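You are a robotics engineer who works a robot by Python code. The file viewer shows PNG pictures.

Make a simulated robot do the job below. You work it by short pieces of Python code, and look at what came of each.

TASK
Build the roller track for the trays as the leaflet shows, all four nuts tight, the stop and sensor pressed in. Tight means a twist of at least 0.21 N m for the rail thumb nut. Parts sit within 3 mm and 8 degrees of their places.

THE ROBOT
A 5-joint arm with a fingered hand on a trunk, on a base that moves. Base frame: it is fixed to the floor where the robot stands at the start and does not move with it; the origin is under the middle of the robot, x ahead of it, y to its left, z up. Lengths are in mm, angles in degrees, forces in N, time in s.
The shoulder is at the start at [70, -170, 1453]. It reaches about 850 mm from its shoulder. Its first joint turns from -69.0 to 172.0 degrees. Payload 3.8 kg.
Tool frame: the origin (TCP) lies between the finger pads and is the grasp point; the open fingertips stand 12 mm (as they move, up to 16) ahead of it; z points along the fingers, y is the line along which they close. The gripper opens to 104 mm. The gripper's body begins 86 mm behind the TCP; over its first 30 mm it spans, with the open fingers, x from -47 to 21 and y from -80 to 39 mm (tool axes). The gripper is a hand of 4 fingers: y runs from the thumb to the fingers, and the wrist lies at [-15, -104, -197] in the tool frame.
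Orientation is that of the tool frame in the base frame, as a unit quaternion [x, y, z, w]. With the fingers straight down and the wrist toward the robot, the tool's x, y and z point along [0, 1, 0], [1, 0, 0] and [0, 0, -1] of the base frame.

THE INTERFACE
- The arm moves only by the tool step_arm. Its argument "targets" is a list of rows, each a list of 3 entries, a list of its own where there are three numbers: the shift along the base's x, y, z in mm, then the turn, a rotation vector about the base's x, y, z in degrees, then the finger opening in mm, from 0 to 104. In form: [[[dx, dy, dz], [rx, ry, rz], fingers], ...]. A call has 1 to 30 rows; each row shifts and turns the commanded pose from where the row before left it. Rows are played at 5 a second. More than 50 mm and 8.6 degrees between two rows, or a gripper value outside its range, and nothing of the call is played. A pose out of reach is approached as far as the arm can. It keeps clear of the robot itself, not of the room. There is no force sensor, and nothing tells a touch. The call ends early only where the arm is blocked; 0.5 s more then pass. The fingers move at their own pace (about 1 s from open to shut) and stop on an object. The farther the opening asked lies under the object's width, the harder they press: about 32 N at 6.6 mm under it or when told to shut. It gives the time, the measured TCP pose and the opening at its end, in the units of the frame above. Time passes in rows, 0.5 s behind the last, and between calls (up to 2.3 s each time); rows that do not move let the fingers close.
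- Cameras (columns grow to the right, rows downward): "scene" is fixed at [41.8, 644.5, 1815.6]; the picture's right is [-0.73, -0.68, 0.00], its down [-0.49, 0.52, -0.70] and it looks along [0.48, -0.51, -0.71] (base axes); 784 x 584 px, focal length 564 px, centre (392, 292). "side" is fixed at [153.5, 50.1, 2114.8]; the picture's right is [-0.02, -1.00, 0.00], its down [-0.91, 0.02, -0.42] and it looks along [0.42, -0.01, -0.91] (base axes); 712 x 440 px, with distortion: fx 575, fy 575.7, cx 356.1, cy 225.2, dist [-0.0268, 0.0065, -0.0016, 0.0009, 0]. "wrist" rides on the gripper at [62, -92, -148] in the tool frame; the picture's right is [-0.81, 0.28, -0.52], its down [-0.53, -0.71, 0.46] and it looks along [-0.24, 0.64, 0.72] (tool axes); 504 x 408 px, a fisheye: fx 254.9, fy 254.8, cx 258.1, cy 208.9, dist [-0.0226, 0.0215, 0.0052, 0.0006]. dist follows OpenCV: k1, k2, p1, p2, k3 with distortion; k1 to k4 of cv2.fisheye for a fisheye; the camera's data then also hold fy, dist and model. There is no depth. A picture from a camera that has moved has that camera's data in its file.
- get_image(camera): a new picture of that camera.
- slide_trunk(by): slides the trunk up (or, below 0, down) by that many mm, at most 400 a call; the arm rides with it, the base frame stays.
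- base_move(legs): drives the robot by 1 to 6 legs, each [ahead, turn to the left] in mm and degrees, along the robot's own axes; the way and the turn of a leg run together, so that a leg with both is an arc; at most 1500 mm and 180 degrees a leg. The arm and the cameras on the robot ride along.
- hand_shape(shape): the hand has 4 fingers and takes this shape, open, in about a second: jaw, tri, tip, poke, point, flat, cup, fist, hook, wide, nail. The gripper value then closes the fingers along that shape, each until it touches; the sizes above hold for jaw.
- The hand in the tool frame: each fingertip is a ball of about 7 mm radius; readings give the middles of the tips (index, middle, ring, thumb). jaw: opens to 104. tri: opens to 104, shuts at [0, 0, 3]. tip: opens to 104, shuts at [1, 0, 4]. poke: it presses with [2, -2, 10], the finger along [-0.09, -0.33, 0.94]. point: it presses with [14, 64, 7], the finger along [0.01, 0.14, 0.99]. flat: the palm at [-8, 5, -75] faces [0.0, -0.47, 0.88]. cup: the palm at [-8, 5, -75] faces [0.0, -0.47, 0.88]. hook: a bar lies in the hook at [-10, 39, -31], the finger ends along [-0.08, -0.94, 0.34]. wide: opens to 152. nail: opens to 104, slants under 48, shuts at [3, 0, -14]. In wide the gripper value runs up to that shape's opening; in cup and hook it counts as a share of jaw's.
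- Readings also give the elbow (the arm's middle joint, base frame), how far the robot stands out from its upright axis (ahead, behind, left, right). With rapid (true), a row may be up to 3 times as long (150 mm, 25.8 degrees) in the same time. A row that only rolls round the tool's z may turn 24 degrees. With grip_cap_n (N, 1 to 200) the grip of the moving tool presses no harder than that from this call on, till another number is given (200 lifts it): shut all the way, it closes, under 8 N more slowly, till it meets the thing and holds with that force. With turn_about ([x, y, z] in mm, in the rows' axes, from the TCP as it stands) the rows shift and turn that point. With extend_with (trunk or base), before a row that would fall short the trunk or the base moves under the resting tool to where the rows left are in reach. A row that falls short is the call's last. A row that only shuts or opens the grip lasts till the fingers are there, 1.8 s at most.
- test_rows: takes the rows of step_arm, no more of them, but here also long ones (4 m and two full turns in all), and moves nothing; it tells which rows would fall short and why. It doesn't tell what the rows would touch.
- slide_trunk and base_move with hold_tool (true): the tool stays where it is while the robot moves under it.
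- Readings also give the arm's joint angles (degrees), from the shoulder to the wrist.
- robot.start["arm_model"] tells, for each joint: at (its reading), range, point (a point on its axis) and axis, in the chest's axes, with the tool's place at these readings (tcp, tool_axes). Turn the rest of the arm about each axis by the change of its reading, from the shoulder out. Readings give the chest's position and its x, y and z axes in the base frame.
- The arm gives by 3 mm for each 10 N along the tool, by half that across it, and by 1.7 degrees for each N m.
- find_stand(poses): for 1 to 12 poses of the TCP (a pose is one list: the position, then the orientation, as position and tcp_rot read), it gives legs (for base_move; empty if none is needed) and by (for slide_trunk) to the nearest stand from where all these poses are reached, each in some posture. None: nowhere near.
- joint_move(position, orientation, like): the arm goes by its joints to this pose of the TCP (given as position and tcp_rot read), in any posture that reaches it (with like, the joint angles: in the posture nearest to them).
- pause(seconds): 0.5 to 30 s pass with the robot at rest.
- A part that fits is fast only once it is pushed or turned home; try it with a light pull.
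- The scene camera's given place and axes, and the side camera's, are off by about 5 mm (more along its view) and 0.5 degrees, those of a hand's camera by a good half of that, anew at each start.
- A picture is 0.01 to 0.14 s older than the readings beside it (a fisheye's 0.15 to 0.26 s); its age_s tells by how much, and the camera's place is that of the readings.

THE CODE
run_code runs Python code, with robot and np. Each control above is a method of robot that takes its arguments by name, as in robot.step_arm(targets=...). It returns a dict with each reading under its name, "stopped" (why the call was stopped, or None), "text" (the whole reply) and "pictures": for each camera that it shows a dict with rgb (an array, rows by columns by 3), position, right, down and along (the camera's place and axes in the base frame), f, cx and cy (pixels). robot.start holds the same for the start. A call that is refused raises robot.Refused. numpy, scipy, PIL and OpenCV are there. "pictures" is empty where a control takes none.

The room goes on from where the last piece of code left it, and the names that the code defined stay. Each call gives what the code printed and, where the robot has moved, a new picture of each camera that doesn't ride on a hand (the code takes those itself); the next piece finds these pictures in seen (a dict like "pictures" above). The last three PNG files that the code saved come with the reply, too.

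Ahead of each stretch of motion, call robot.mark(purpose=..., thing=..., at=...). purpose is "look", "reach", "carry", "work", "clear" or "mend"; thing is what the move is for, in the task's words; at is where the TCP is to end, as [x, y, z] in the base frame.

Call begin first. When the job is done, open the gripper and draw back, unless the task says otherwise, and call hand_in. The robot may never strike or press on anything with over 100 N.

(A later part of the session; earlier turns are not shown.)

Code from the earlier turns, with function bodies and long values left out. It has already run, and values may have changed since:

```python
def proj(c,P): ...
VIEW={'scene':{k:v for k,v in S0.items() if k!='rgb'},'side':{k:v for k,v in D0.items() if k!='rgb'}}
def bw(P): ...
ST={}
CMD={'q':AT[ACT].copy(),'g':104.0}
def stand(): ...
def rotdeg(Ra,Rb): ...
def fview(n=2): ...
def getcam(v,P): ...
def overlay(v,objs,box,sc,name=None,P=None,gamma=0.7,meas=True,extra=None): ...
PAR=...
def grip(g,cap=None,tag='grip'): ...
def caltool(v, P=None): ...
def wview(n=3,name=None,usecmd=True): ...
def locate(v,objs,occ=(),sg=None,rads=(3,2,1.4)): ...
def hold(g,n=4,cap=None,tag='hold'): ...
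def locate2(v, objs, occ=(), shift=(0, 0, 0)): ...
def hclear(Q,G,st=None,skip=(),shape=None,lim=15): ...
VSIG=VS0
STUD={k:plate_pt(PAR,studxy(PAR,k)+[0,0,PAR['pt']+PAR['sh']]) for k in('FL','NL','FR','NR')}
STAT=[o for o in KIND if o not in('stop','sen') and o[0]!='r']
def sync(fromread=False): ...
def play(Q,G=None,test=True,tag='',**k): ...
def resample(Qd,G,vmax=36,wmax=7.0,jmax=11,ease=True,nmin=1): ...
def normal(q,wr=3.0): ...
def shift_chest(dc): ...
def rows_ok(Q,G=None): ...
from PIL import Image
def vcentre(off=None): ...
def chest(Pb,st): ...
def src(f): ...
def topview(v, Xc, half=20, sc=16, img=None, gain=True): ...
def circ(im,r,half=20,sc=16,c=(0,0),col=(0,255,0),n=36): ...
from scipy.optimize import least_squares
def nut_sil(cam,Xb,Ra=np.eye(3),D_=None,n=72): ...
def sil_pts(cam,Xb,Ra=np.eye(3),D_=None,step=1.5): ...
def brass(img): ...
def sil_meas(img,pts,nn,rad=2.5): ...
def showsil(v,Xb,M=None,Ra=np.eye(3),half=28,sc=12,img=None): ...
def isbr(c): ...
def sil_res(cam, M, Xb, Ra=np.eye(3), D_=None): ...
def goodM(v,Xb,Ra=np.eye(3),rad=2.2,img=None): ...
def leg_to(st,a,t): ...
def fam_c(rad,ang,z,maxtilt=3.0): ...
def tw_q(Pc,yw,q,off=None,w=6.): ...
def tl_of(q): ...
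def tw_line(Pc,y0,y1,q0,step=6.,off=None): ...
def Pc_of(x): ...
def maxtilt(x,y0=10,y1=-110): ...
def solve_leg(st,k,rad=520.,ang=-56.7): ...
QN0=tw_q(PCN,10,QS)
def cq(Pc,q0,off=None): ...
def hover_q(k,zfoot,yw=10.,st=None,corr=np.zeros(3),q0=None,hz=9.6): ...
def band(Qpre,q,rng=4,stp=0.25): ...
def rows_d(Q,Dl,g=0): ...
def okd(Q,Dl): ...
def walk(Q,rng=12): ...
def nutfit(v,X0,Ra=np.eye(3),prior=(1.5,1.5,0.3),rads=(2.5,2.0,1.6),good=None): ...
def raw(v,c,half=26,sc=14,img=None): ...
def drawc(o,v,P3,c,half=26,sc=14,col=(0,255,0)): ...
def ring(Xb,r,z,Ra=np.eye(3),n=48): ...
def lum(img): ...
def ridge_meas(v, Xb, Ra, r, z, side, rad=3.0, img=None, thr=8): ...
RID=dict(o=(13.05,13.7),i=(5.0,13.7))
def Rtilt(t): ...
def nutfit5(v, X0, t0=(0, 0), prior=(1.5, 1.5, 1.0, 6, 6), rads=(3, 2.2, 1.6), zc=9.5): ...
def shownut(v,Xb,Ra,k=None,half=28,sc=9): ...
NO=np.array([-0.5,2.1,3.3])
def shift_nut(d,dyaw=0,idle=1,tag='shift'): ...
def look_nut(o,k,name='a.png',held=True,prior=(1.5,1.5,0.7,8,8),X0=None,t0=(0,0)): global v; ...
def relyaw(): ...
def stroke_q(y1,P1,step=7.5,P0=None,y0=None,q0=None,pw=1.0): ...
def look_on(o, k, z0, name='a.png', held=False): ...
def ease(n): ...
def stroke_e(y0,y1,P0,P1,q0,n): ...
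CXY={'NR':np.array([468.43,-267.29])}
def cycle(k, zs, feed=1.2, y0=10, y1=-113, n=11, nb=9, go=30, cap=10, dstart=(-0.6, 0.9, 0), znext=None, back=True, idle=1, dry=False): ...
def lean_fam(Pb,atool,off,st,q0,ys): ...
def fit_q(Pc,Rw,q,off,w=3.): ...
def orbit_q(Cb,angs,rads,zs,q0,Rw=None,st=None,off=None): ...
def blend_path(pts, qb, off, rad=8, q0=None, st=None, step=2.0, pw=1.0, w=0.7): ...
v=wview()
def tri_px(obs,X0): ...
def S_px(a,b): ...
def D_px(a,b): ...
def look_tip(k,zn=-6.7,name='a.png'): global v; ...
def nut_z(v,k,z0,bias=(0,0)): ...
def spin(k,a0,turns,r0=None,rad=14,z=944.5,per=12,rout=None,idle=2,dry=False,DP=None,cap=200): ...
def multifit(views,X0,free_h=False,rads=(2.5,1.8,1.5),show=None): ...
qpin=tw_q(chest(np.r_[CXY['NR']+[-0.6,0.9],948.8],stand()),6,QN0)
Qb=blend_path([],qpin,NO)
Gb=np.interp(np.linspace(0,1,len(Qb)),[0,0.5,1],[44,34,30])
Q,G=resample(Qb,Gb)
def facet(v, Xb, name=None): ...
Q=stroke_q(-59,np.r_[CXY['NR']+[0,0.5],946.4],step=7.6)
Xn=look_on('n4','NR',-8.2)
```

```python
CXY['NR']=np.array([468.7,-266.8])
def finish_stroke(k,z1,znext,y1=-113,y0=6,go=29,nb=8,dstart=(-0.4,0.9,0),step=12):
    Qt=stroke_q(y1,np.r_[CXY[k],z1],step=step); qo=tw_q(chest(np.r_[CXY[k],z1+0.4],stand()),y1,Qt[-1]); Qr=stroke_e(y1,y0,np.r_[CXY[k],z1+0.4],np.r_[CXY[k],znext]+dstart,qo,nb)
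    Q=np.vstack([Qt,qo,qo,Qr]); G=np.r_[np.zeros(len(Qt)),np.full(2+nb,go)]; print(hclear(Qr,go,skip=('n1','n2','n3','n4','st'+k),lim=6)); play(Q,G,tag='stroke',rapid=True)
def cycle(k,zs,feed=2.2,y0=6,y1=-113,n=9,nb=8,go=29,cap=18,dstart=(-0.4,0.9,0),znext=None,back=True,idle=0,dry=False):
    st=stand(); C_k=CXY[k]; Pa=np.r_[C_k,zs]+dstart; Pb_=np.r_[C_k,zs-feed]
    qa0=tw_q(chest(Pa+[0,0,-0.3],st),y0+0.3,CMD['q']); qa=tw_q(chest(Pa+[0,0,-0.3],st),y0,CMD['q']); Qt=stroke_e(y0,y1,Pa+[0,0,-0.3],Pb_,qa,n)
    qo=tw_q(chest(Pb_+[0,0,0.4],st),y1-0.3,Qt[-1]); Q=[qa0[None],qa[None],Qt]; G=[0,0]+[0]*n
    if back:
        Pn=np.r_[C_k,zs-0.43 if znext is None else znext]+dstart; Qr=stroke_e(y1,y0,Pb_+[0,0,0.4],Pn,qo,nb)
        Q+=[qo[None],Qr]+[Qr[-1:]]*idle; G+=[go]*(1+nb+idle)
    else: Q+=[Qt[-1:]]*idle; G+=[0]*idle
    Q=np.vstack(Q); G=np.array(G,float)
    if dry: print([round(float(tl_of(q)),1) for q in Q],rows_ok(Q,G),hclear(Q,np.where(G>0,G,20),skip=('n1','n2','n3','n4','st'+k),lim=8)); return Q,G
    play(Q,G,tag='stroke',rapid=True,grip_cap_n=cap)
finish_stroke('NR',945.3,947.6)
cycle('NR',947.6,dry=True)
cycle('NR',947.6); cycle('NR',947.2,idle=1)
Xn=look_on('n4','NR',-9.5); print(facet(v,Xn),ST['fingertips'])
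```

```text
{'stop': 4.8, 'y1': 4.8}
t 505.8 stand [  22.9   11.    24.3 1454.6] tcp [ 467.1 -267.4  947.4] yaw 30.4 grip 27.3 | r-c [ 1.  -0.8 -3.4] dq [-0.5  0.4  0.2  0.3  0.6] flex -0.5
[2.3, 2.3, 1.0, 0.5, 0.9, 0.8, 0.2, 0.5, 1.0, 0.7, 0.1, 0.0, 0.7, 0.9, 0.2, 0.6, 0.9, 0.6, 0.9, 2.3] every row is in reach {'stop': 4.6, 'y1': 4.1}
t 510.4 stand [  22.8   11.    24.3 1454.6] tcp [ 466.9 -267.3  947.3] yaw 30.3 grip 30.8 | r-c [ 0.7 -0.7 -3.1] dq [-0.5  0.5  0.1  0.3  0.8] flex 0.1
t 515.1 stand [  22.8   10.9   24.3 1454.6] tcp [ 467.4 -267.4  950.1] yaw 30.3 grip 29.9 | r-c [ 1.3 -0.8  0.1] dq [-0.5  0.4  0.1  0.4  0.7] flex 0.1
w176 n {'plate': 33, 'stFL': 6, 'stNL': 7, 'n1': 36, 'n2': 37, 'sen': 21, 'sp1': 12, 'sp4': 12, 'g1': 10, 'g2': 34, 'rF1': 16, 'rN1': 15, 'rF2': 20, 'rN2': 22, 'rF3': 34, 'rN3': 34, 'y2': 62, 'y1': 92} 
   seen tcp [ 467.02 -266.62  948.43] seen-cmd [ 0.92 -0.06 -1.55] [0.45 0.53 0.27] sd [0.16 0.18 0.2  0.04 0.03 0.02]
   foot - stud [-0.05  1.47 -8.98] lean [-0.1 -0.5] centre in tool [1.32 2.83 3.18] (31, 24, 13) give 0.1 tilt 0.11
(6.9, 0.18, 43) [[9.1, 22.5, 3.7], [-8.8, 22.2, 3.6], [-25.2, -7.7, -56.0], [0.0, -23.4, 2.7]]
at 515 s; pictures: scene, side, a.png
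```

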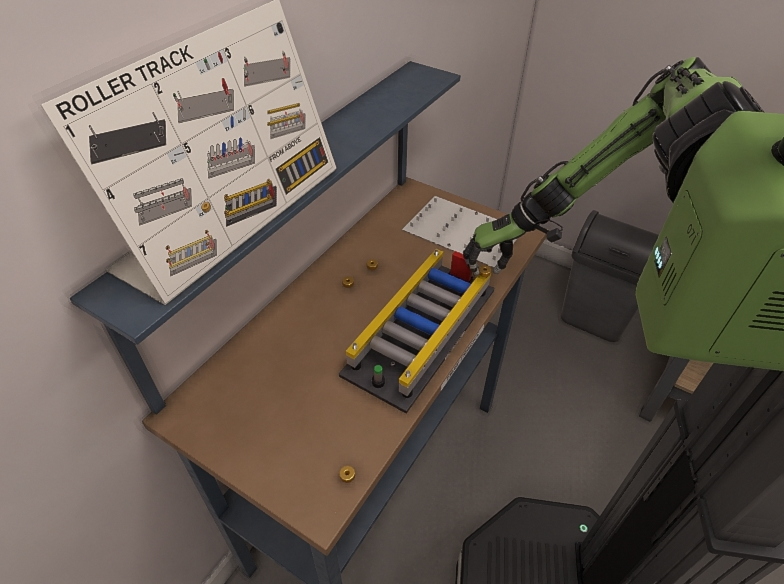

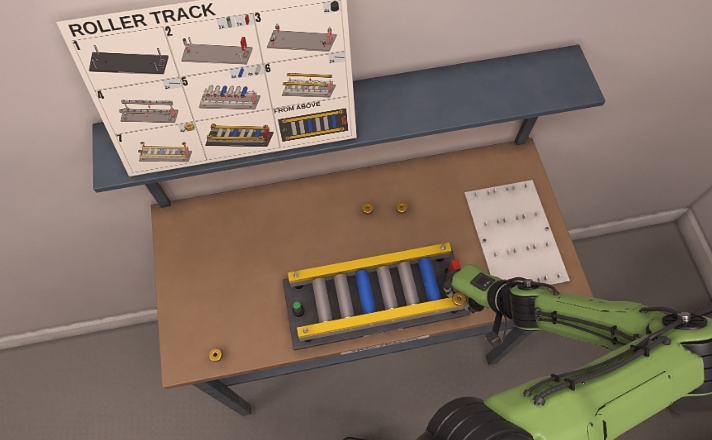

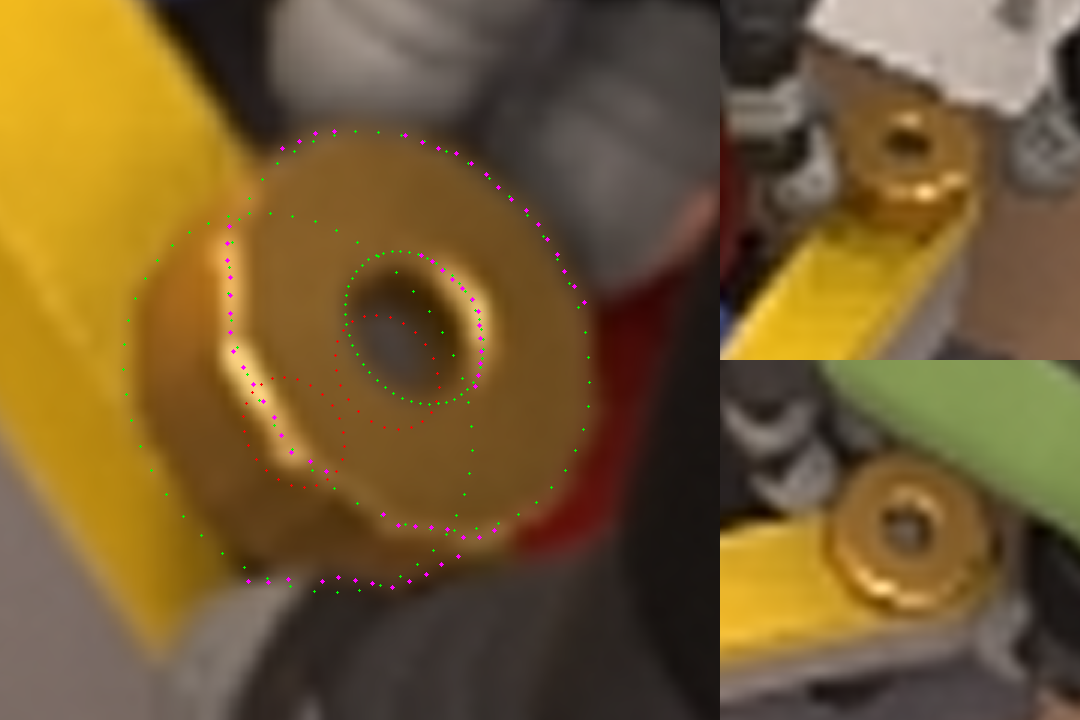

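```python
print([round(nut_z(w,'NR',z,(-0.3,1.25)),2) for w,z in (('w162',-5),('w163',-5.5),('w164',-6.7),('w172',-7.6),('w173',-8),('w176',-9))])
cycle('NR',947.0); cycle('NR',946.6); cycle('NR',946.3,znext=946.0,idle=1)
Xn=look_on('n4','NR',-10); print(facet(v,Xn),ST['fingertips'],nut_z(v,'NR',-10,(-0.3,1.25)))
```

```text
[np.float64(-5.03), np.float64(-5.46), np.float64(-6.69), np.float64(-7.49), np.float64(-8.39), np.float64(-8.69)]
t 519.6 stand [  22.9   10.9   24.3 1454.6] tcp [ 467.4 -267.5  947.7] yaw 30.3 grip 28.9 | r-c [ 1.3 -0.9 -2.1] dq [-0.6  0.7  0.3 -0.   1. ] flex -0.1
t 524.1 stand [  22.9   10.9   24.3 1454.6] tcp [ 467.7 -267.   947.5] yaw 30.2 grip 29.2 | r-c [ 1.6 -0.5 -1.9] dq [-0.5  0.6  0.4 -0.1  1. ] flex 0.2
TEST: would fall short: row 20 (row 20: the arm can't take that pose from this posture; short by 3.0 mm and 10.0 degrees; no clear posture reaches the last pose from here; with extend_with the robot looks for a place from which the rows are in reach)
fingertips at the last pose, as now bent (base frame): [[517.0, -157.0, 947.0], [529.
Traceback (most recent call last):
  File "code328", line 2, in <module>
    cycle('NR',947.0); cycle('NR',946.6); cycle('NR',946.3,znext=946.0,idle=1)
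                                          ~~~~~^^^^^^^^^^^^^^^^^^^^^^^^^^^^^^^
  File "code327", line 15, in cycle
    play(Q,G,tag='stroke',rapid=True,grip_cap_n=cap)
    ~~~~^^^^^^^^^^^^^^^^^^^^^^^^^^^^^^^^^^^^^^^^^^^^
RuntimeError: short
at 524 s; pictures: scene, side
```

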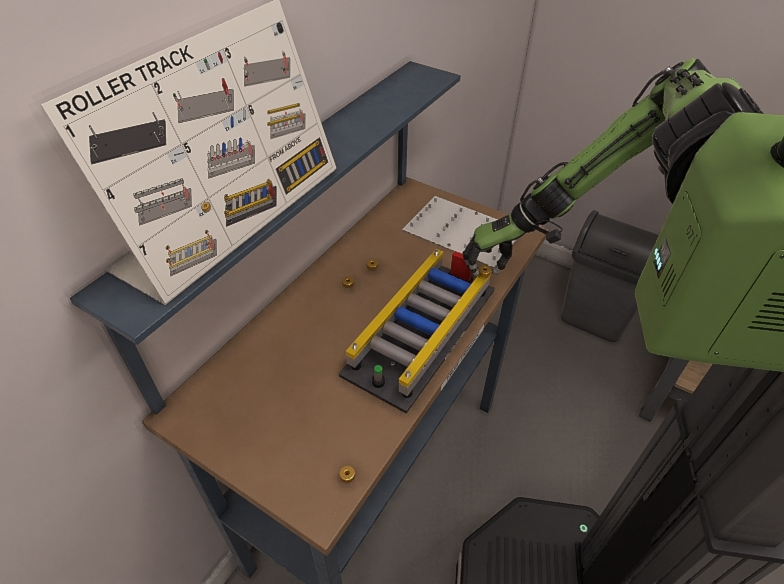

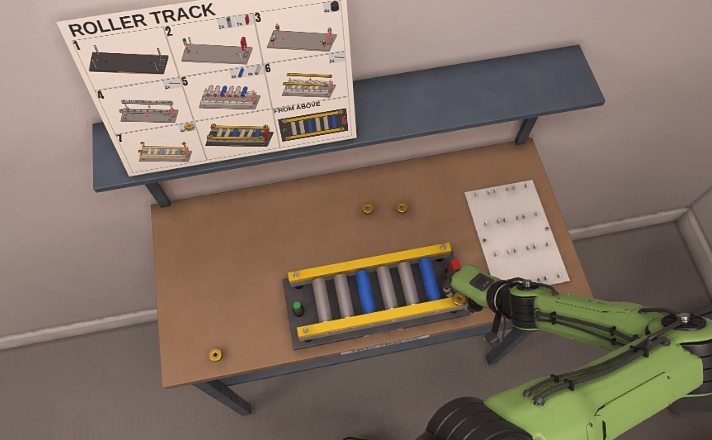

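```python
Xn=look_on('n4','NR',-9.5); print(facet(v,Xn),ST['fingertips'],nut_z(v,'NR',-9.5,(-0.3,1.25)),ST['chest position'])
def edges(Qpre,q,rng=8):
    n=normal(q); u=n[:3]/np.linalg.norm(n[:3]); Q=np.vstack([Qpre,q]) if len(Qpre) else np.array([q]); f=lambda d: okd(Q,[np.zeros(3)]*(len(Q)-1)+[u*d])
    c=next((d for d in (0,1.5,-1.5,3,-3,4.5,-4.5,6,-6) if f(d)),None)
    if c is None: return None
    e=[]
    for sg in (-1,1):
        a,b=c,c+sg*rng
        for _ in range(6):
            m=(a+b)/2
            if f(m): a=m
            else: b=m
        e.append((a+b)/2)
    return np.round(e,1),u.round(2)
sync()
Q,G=cycle('NR',946.3,znext=946.0,dry=True)
print(edges(Q[:0],Q[1]),edges(Q[:2],Q[2]),edges(Q[:19],Q[19]))
```

```text
w177 n {'plate': 34, 'stFL': 9, 'stNL': 7, 'n1': 38, 'n2': 38, 'sen': 22, 'sp1': 12, 'sp4': 11, 'g1': 10, 'g2': 35, 'rF1': 15, 'rN1': 15, 'rF2': 19, 'rN2': 21, 'rF3': 32, 'rN3': 30, 'y2': 62, 'y1': 92} 
   seen tcp [ 467.6  -265.53  947.06] seen-cmd [ 1.51  1.03 -2.31] [0.35 0.6  0.17] sd [0.16 0.18 0.2  0.04 0.03 0.02]
   foot - stud [-0.04  1.62 -9.17] lean [ 0.7 -0.9] centre in tool [0.69 1.98 1.97] (29, 29, 14) give -1.9 tilt 0.16
(5.2, 0.18, 48) [[8.8, 21.5, 3.8], [-9.0, 21.0, 4.1], [-25.2, -7.7, -56.0], [0.2, -22.2, 3.4]] -8.695102067921425 [24.9, 13.8, 1452.9]
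sync [-0.  -1.   0.7] off sheet [-0.6 -0.8  0.7]
[2.7, 2.7, 1.3, 0.7, 0.9, 0.8, 0.2, 0.6, 1.1, 0.8, 0.2, 0.1, 0.8, 1.0, 0.3, 0.5, 0.9, 0.7, 1.2, 2.7] every row is in reach {'stop': 3.7, 'y1': 2.8}
(array([-5.1,  1.8]), array([-0.63, -0.11,  0.77])) (array([-5.2,  1.9]), array([-0.67, -0.13,  0.73])) (array([-5.7,  1.2]), array([-0.63, -0.11,  0.77]))
at 524 s; pictures: scene, side, a.png
```

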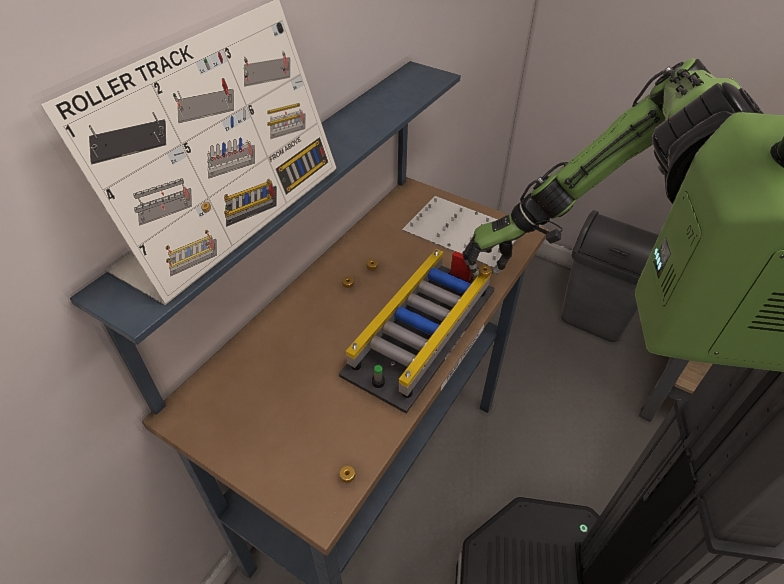

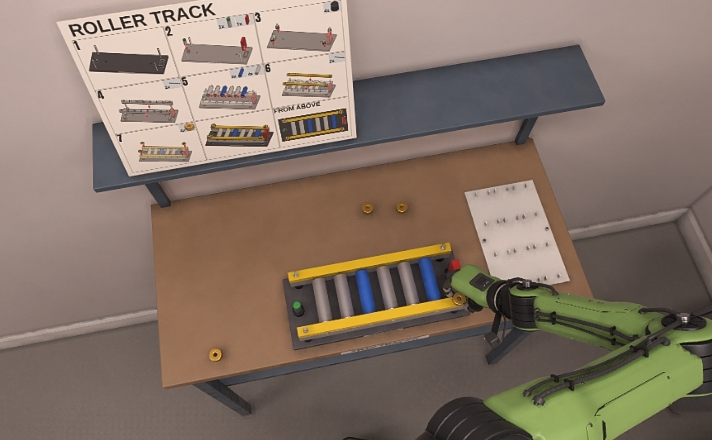

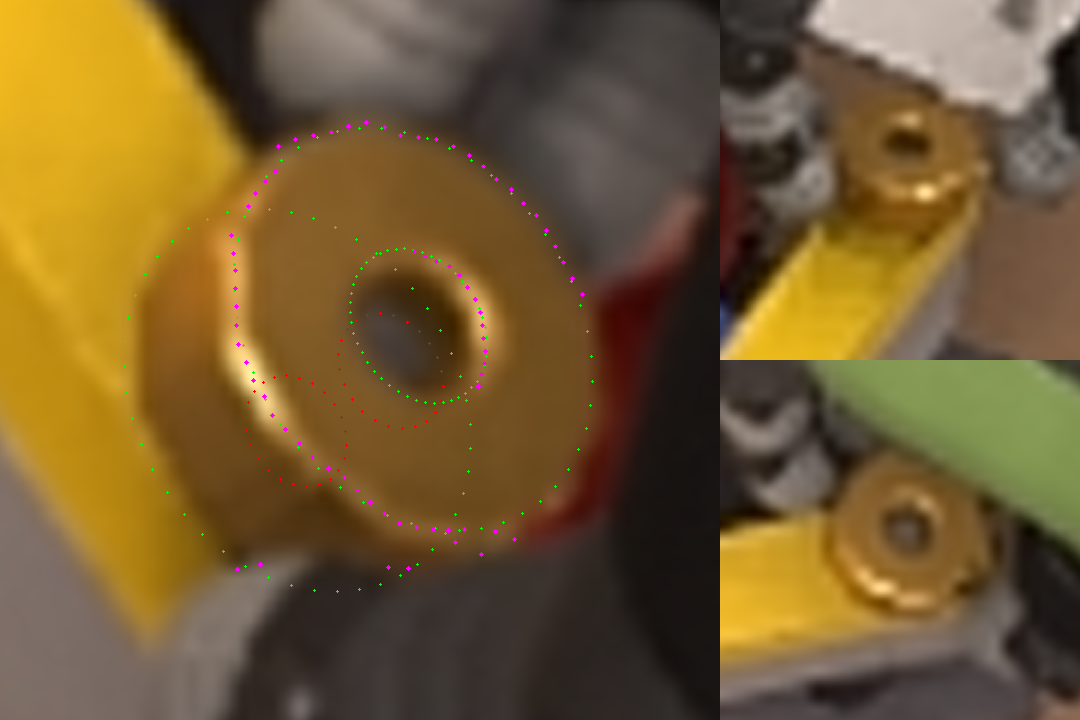

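```python
shift_chest(np.array([1.13,0.2,-1.39]))
qa=tw_q(chest(np.r_[CXY['NR']+[-0.4,0.9],946.6],stand()),6,CMD['q'])
play(np.array([qa]),[0.],tag='pinch',grip_cap_n=18); print(ST['fingertips']); hold(0,2)
Q=stroke_q(-39,np.r_[CXY['NR']+[0,0.3],945.4],step=7.6); play(np.vstack([Q,Q[-1:],Q[-1:]]),tag='turn 45')
Xn=look_on('n4','NR',-8.7); print(facet(v,Xn),ST['fingertips'])
```

```text
t 524.8 stand [  23.9   11.5   24.3 1453.2] tcp [ 466.5 -266.7  949.3] yaw 30.0 grip 22.4 | r-c [ 0.3 -0.2 -0.5] dq [-0.2 -0.   0.1  0.3  0.6] flex 0.0
[[8.8, 20.0, 4.2], [-9.2, 18.9, 4.4], [-25.2, -7.7, -56.0], [0.3, -17.2, 3.1]]
t 525.7 stand [  24.    11.4   24.3 1453.2] tcp [ 466.8 -266.4  949.1] yaw 30.0 grip 20.4 | r-c [ 0.7  0.2 -0.7] dq [-0.2 -0.1  0.1  0.3  0.5] flex -0.5
tips [[9.4, 17.7, 4.3], [-9.4, 18.4, 4.3], [-25.2, -5.6, -64.5], [-0.7, -15.8, 2.0]]
t 527.6 stand [  23.9   11.3   24.3 1453.2] tcp [ 465.5 -266.8  948.4] yaw -14.7 grip 18.9 | r-c [-1.2 -1.4 -0.3] dq [-0.9  0.7  0.4  0.6  1.3] flex 0.2
w178 n {'slot': 22, 'stFR': 9, 'n2': 43, 'n3': 43, 'stop': 18, 'sp3': 18, 'sp4': 10, 'g1': 19, 'g2': 17, 'rF1': 30, 'rN1': 4, 'rF2': 30, 'rN2': 35, 'rF3': 35, 'rN3': 33, 'y2': 65, 'y1': 50} 
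   seen tcp [ 465.37 -265.44  949.47] seen-cmd [-1.38  0.03  0.81] [ 0.92  0.19 -0.18] sd [0.17 0.15 0.14 0.03 0.04 0.03]
   foot - stud [-0.5  -0.54 -9.21] lean [1.5 3.4] centre in tool [0.88 3.16 4.4 ] (35, 17, 13) give -0.3 tilt 0.20
(25.1, 0.25, 43) [[9.4, 17.7, 4.3], [-9.4, 16.2, 3.8], [-25.2, -3.4, -66.8], [-5.4, -16.1, 1.8]]
at 528 s; pictures: scene, side, a.png
```

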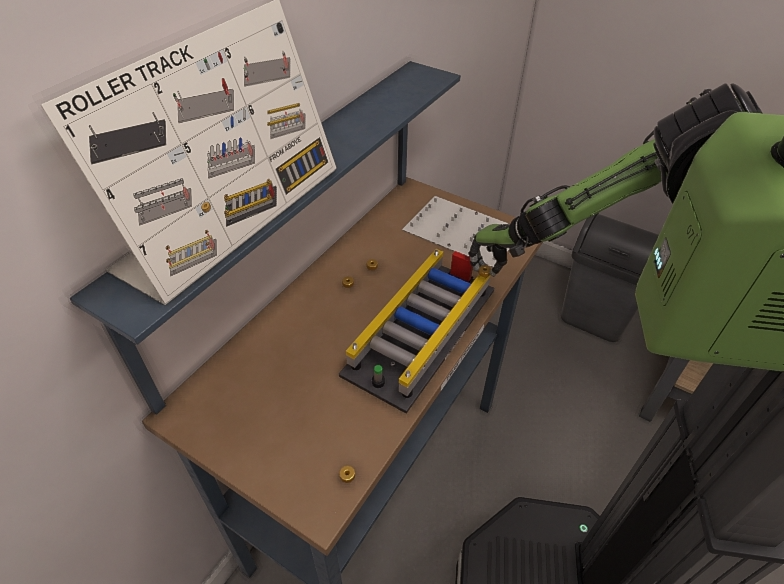

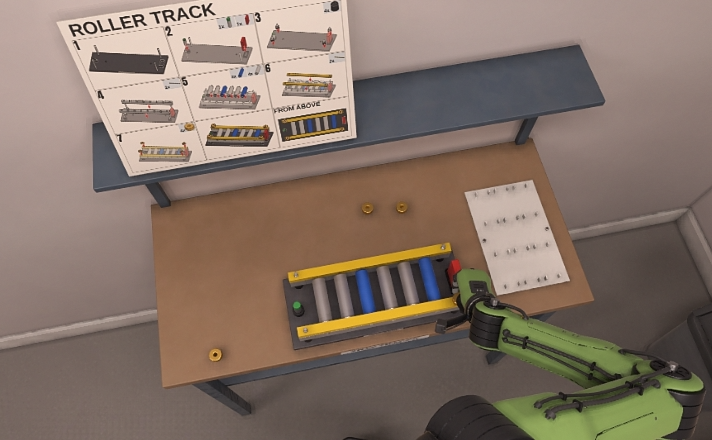

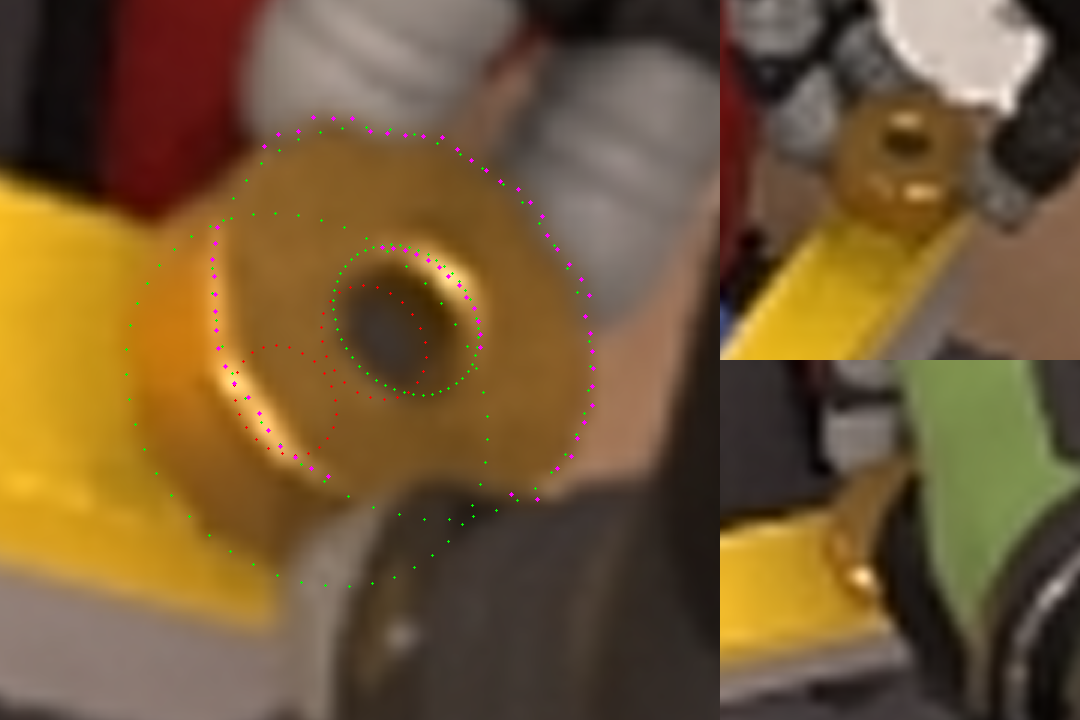

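```python
grip(27); v=wview(); locate2(v,STAT,occ=('n4',)); p,R=caltool(v)
Xb,Ra,tl=nutfit5(v,np.r_[STUD['NR'][:2],STUD['NR'][2]-9],prior=(0.4,0.4,2,0.5,0.5)); print('released',(Xb-STUD['NR']).round(2),facet(v,Xb),'centre in tool',(R.T@(Xb+[0,0,9.5]-p)).round(2))
Image.fromarray(shownut(v,Xb,Ra,'NR',30,12)).save('a.png')
```

```text
t 528.5 stand [  23.9   11.3   24.3 1453.2] tcp [ 466.8 -265.7  948.1] yaw -14.9 grip 26.1 | r-c [ 0.1 -0.2 -0.6] dq [-0.7  0.4  0.5  0.4  1.3] flex 0.2
tips [[9.9, 20.7, 3.8], [-9.4, 19.6, 4.5], [-25.2, -3.4, -66.8], [-5.1, -18.4, 2.2]]
w179 n {'slot': 22, 'stFR': 8, 'n2': 42, 'n3': 44, 'stop': 15, 'sp3': 15, 'sp4': 9, 'g1': 18, 'g2': 19, 'rF1': 30, 'rN1': 4, 'rF2': 29, 'rN2': 35, 'rF3': 35, 'rN3': 34, 'y2': 67, 'y1': 50} 
   seen tcp [ 465.66 -264.12  949.35] seen-cmd [-1.09  1.35  0.68] [ 0.83  0.22 -0.22] sd [0.17 0.15 0.14 0.03 0.04 0.03]
released [-0.32  0.15 -8.72] (25.4, 0.08, 52) centre in tool [-0.35  3.13  3.75]
at 529 s; pictures: scene, side, a.png
```

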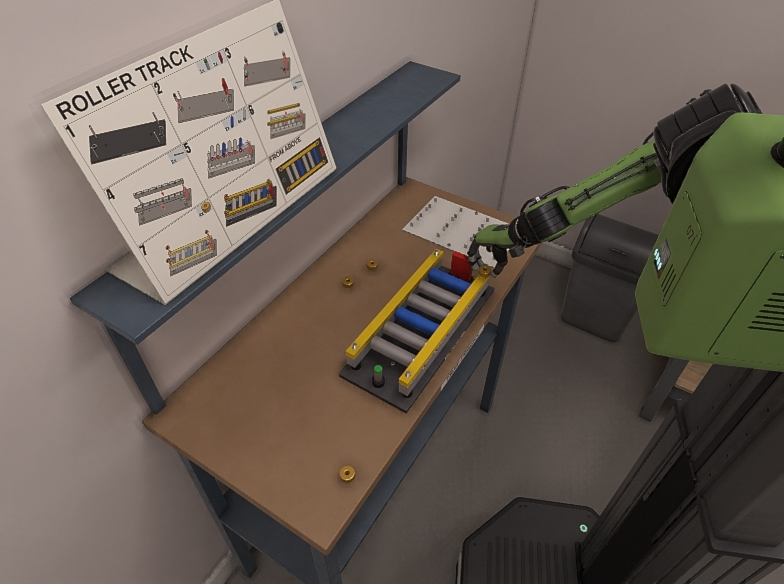

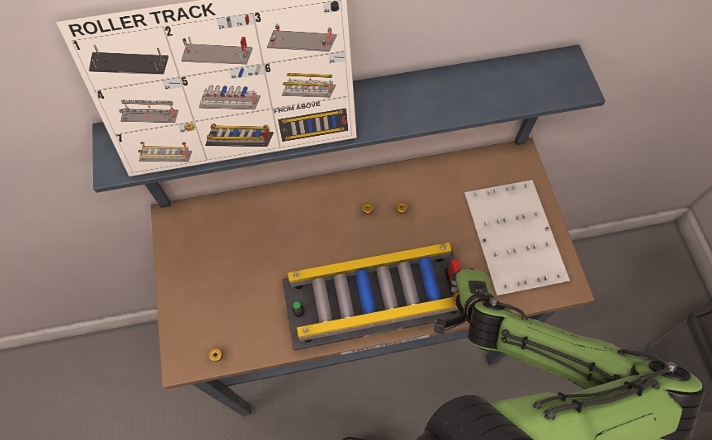

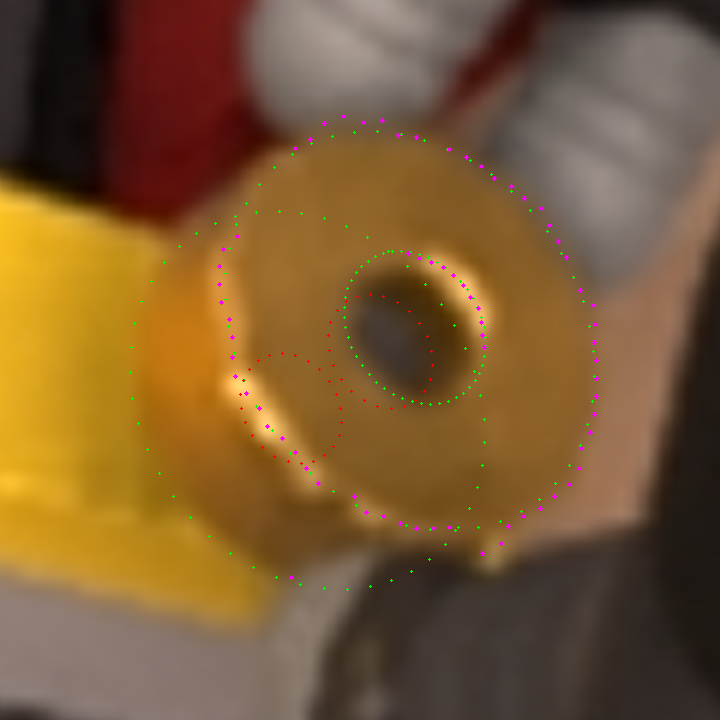

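```python
c0=vcentre(NO); Pa=np.r_[CXY['NR']+[-0.3,1.2],945.0]
Qr=stroke_e(relyaw(),2,c0+[0.3,0.2,0.5],Pa,CMD['q'],5); print(hclear(Qr,30,skip=('n4','stNR'),lim=6),tl_of(Qr[-1]))
play(np.vstack([Qr,Qr[-1:]]),np.full(6,30.),tag='back',rapid=True); print(ST['fingertips'])
v=wview(); locate2(v,STAT,occ=('n4',)); p,R=caltool(v)
Xb,Ra,tl=nutfit5(v,np.r_[STUD['NR'][:2]+[-0.3,1.2],STUD['NR'][2]-9],prior=(0.4,0.4,2,0.5,0.5)); print('released',(Xb-STUD['NR']).round(2),facet(v,Xb),'centre in tool',(R.T@(Xb+[0,0,9.5]-p)).round(2))
Image.fromarray(shownut(v,Xb,Ra,'NR',30,12)).save('a.png')
```

```text
{'stop': 3.9, 'y1': 5.3} 1.5681442797068776
t 529.9 stand [  23.9   11.3   24.3 1453.2] tcp [ 466.3 -267.2  948.7] yaw 26.1 grip 30.2 | r-c [ 0.1 -1.1  0.5] dq [-0.4  0.4  0.3  0.2  1.1] flex 0.1
[[9.5, 22.0, 4.5], [-9.5, 21.6, 4.2], [-24.9, -7.5, -56.2], [-0.7, -23.6, 3.1]]
w180 n {'plate': 14, 'n2': 23, 'sen': 7, 'sp4': 4, 'g1': 6, 'g2': 10, 'rF1': 11, 'rN1': 16, 'rF2': 16, 'rN2': 26, 'rF3': 25, 'rN3': 24, 'y2': 26, 'y1': 31} 
   seen tcp [ 466.78 -269.16  948.8 ] seen-cmd [ 0.57 -3.05  0.56] [ 0.4   0.68 -0.38] sd [0.26 0.29 0.28 0.06 0.05 0.03]
released [-0.38 -2.43 -6.7 ] (3.3, 0.2, 47) centre in tool [0.43 2.19 1.22]
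at 530 s; pictures: scene, side, a.png
```

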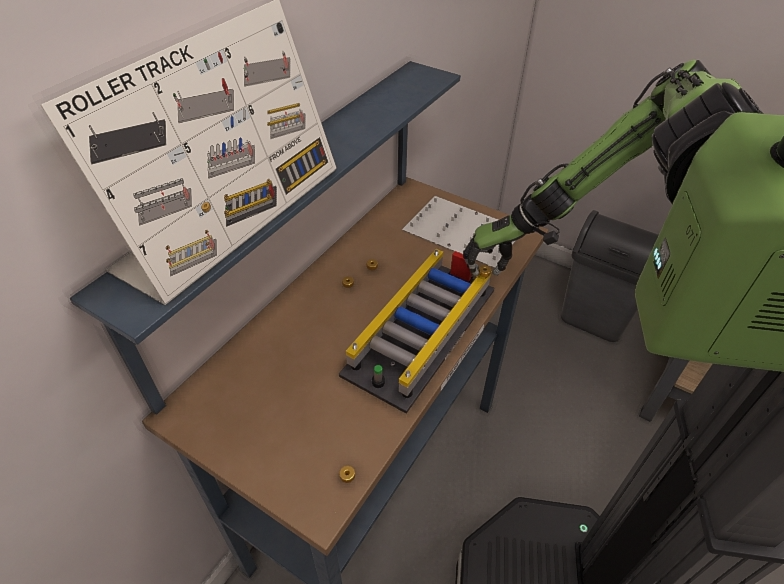

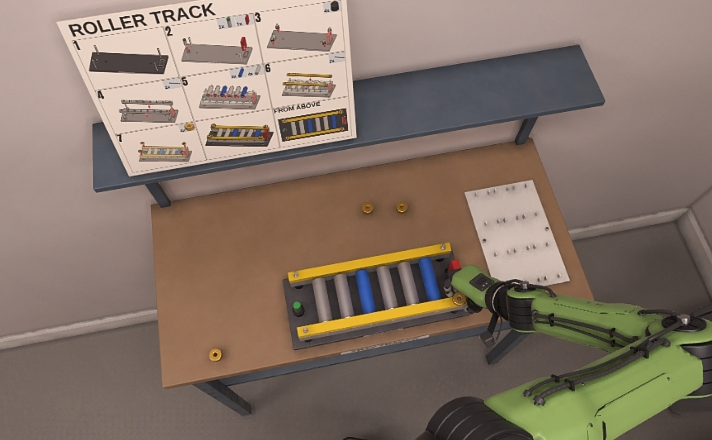

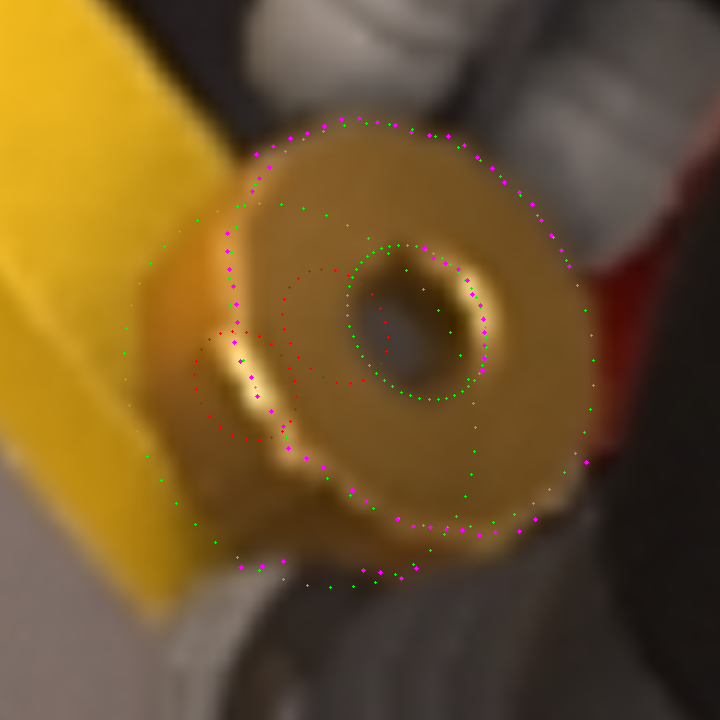

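```python
def relook(o,k,z0,name='a.png',bias=(0,0.5)):
    global v
    v=wview(); fview(); c=VIEW[v]; sh=np.array([0.5,1.2,-1.0]); c['position']=np.array(c['position'])+bw(sh)-bw(np.zeros(3))
    locate(v,STAT,occ=(o,),sg=VSIG*2,rads=(4,2.5,1.4)); p,R=caltool(v)
    Xb,Ra,tl=nutfit5(v,np.r_[STUD[k][:2]+bias,STUD[k][2]+z0],prior=(0.4,0.4,2,0.5,0.5)); print('   nut',(Xb-STUD[k]).round(2),'facet',facet(v,Xb),'centre in tool',(R.T@(Xb+[0,0,9.5]-p)).round(2),'tips',[ST['fingertips'][i] for i in (0,1,3)])
    o1=shownut(v,Xb,Ra,k,30,12); X=np.r_[STUD[k][:2],940.]
    o2=np.vstack([raw(w,proj(getcam(w,PAR),X+[0,0,4])[0].round(),15,12) for w in ('scene_now','side_now')])
    Image.fromarray(np.hstack([o1,o2])).save(name); return Xb
Xb=relook('n4','NR',-8.8,bias=(-0.3,1.2))
```

```text
w181 n {'plate': 13, 'n2': 19, 'sen': 3, 'sp1': 3, 'sp4': 3, 'g1': 6, 'g2': 15, 'rF1': 10, 'rN1': 11, 'rF2': 17, 'rN2': 28, 'rF3': 20, 'rN3': 19, 'y2': 23, 'y1': 31} 
   seen tcp [ 466.17 -268.2   949.35] seen-cmd [-0.04 -2.1   1.11] [-0.17  0.3   0.05] sd [0.29 0.33 0.31 0.07 0.06 0.03]
   nut [-0.68 -1.54 -6.51] facet (4.1, 0.19, 47) centre in tool [0.23 2.42 1.57] tips [[9.5, 22.0, 4.5], [-9.5, 21.6, 4.2], [-0.7, -23.6, 3.1]]
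at 530 s; pictures: a.png
```

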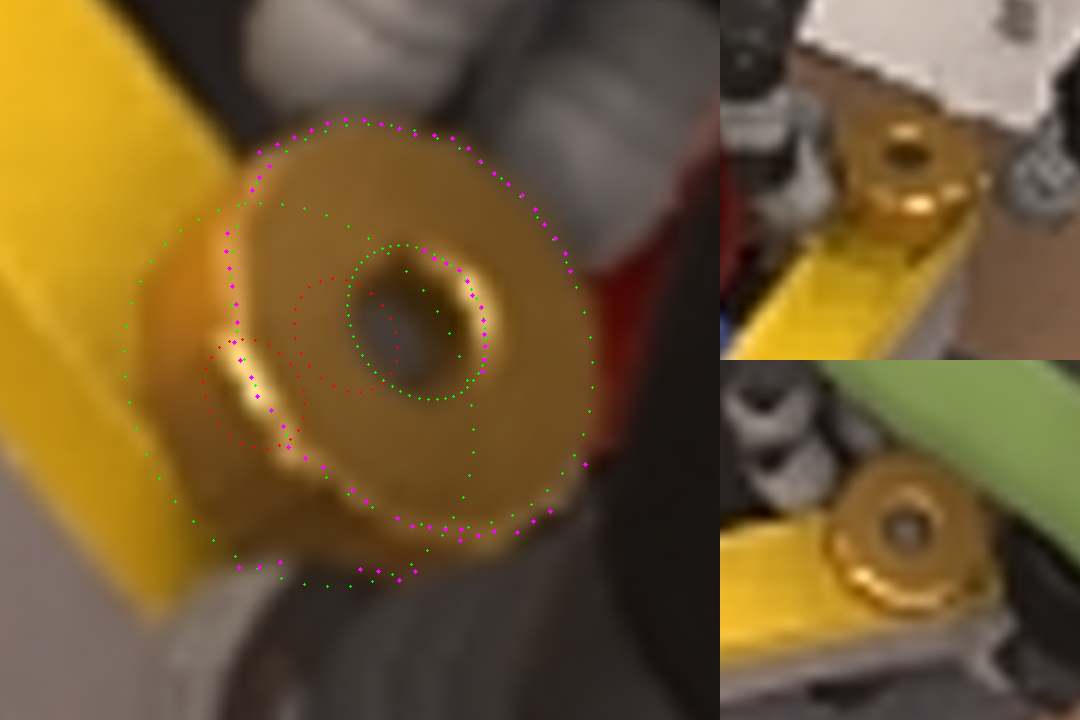

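```python
Image.fromarray(overlay(v,[o for o in STAT if o!='n4'],(0,0,504,408),3)).save('a.png')
print(ST['q'],CMD['q'],rotdeg(ST['R'],ST['Rc']@CMD['R']),VIEW[v].get('age_s'))
```

```text
[-52.3  70.  103.7 -12.1  69. ] [-51.86  69.59 103.45 -12.33  67.88] [ 0.62  0.73 -0.2 ] 0.218
at 530 s; pictures: a.png
```

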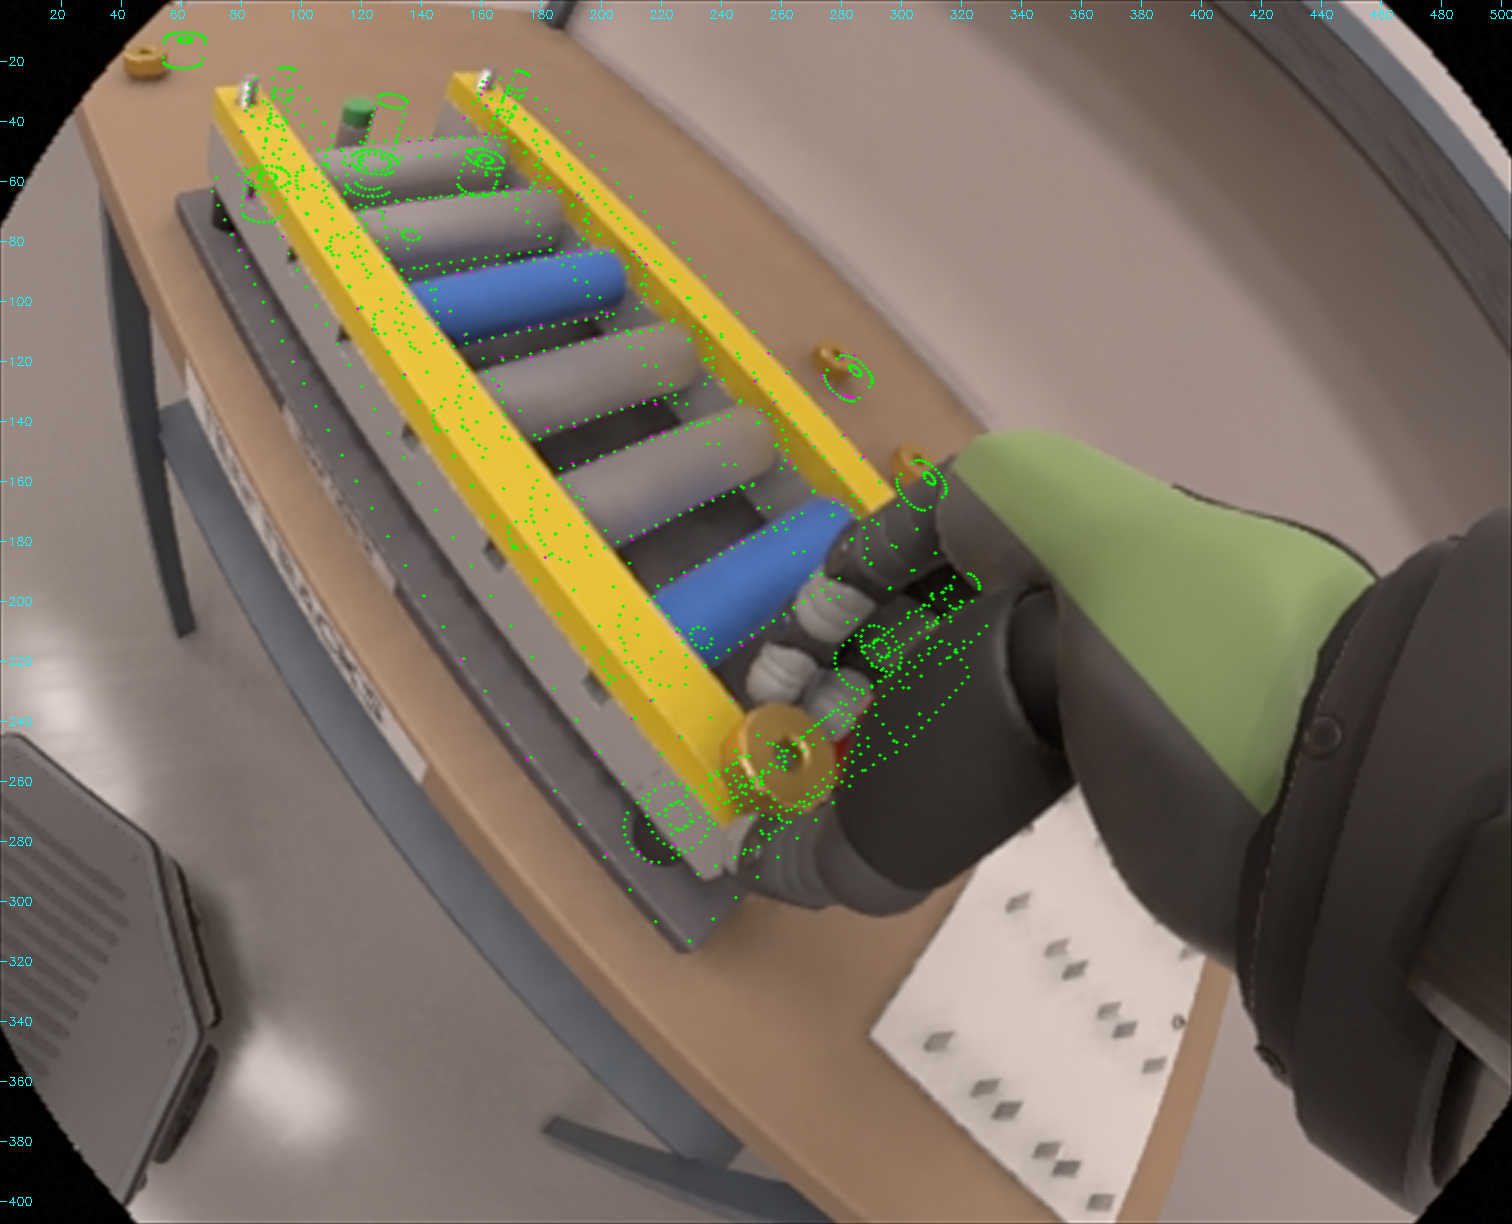

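```python
grip(0,200); hold(0,1)
Q=stroke_q(-48,np.r_[CXY['NR']+[0.6,-0.2],943.6],step=7.2); print(hclear(Q,20,skip=('n4','stNR'),lim=6)); play(np.vstack([Q,Q[-1:],Q[-1:]]),tag='tighten')
Xb=relook('n4','NR',-8.8,bias=(0,0))
```

```text
t 531.4 stand [  24.    11.3   24.3 1453.2] tcp [ 466.4 -267.4  948.5] yaw 25.5 grip 17.9 | r-c [ 0.2 -1.3  0.3] dq [-0.4  0.3  0.4 -0.2  1.4] flex -0.1
tips [[10.7, 17.1, 3.6], [-8.6, 16.7, 2.5], [-25.0, -6.3, -62.2], [0.8, -15.6, 1.9]]
t 531.7 stand [  24.    11.3   24.3 1453.2] tcp [ 466.3 -267.2  948.5] yaw 25.7 grip 17.7 | r-c [ 0.1 -1.1  0.3] dq [-0.4  0.4  0.4 -0.2  1.3] flex -0.1
tips [[10.5, 15.5, 3.5], [-8.6, 16.7, 2.5], [-24.9, -5.4, -64.8], [0.8, -15.6, 1.9]]
{'stop': 4.5, 'y1': 2.9}
t 533.8 stand [  23.9   11.4   24.3 1453.2] tcp [ 468.6 -261.1  947.3] yaw -23.1 grip 15.6 | r-c [1.1 4.6 0.4] dq [-0.4 -0.3  0.2  1.3  0.3] flex -0.3
w182 n {'slot': 5, 'n2': 23, 'n3': 22, 'stop': 6, 'sp3': 6, 'sp4': 5, 'g1': 15, 'g2': 18, 'rF1': 12, 'rF2': 6, 'rN2': 15, 'rF3': 18, 'rN3': 16, 'y2': 53, 'y1': 45} 
   seen tcp [ 467.67 -264.49  946.65] seen-cmd [ 0.13  1.19 -0.22] [ 0.75 -0.17  0.14] sd [0.3  0.22 0.23 0.05 0.07 0.04]
   nut [-0.94 -2.32 -7.24] facet (20.2, 0.12, 44) centre in tool [-2.8   1.6  -0.47] tips [[9.3, 13.5, 3.0], [-12.3, 16.5, 3.4], [-11.2, -14.1, 0.5]]
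at 534 s; pictures: scene, side, a.png
```

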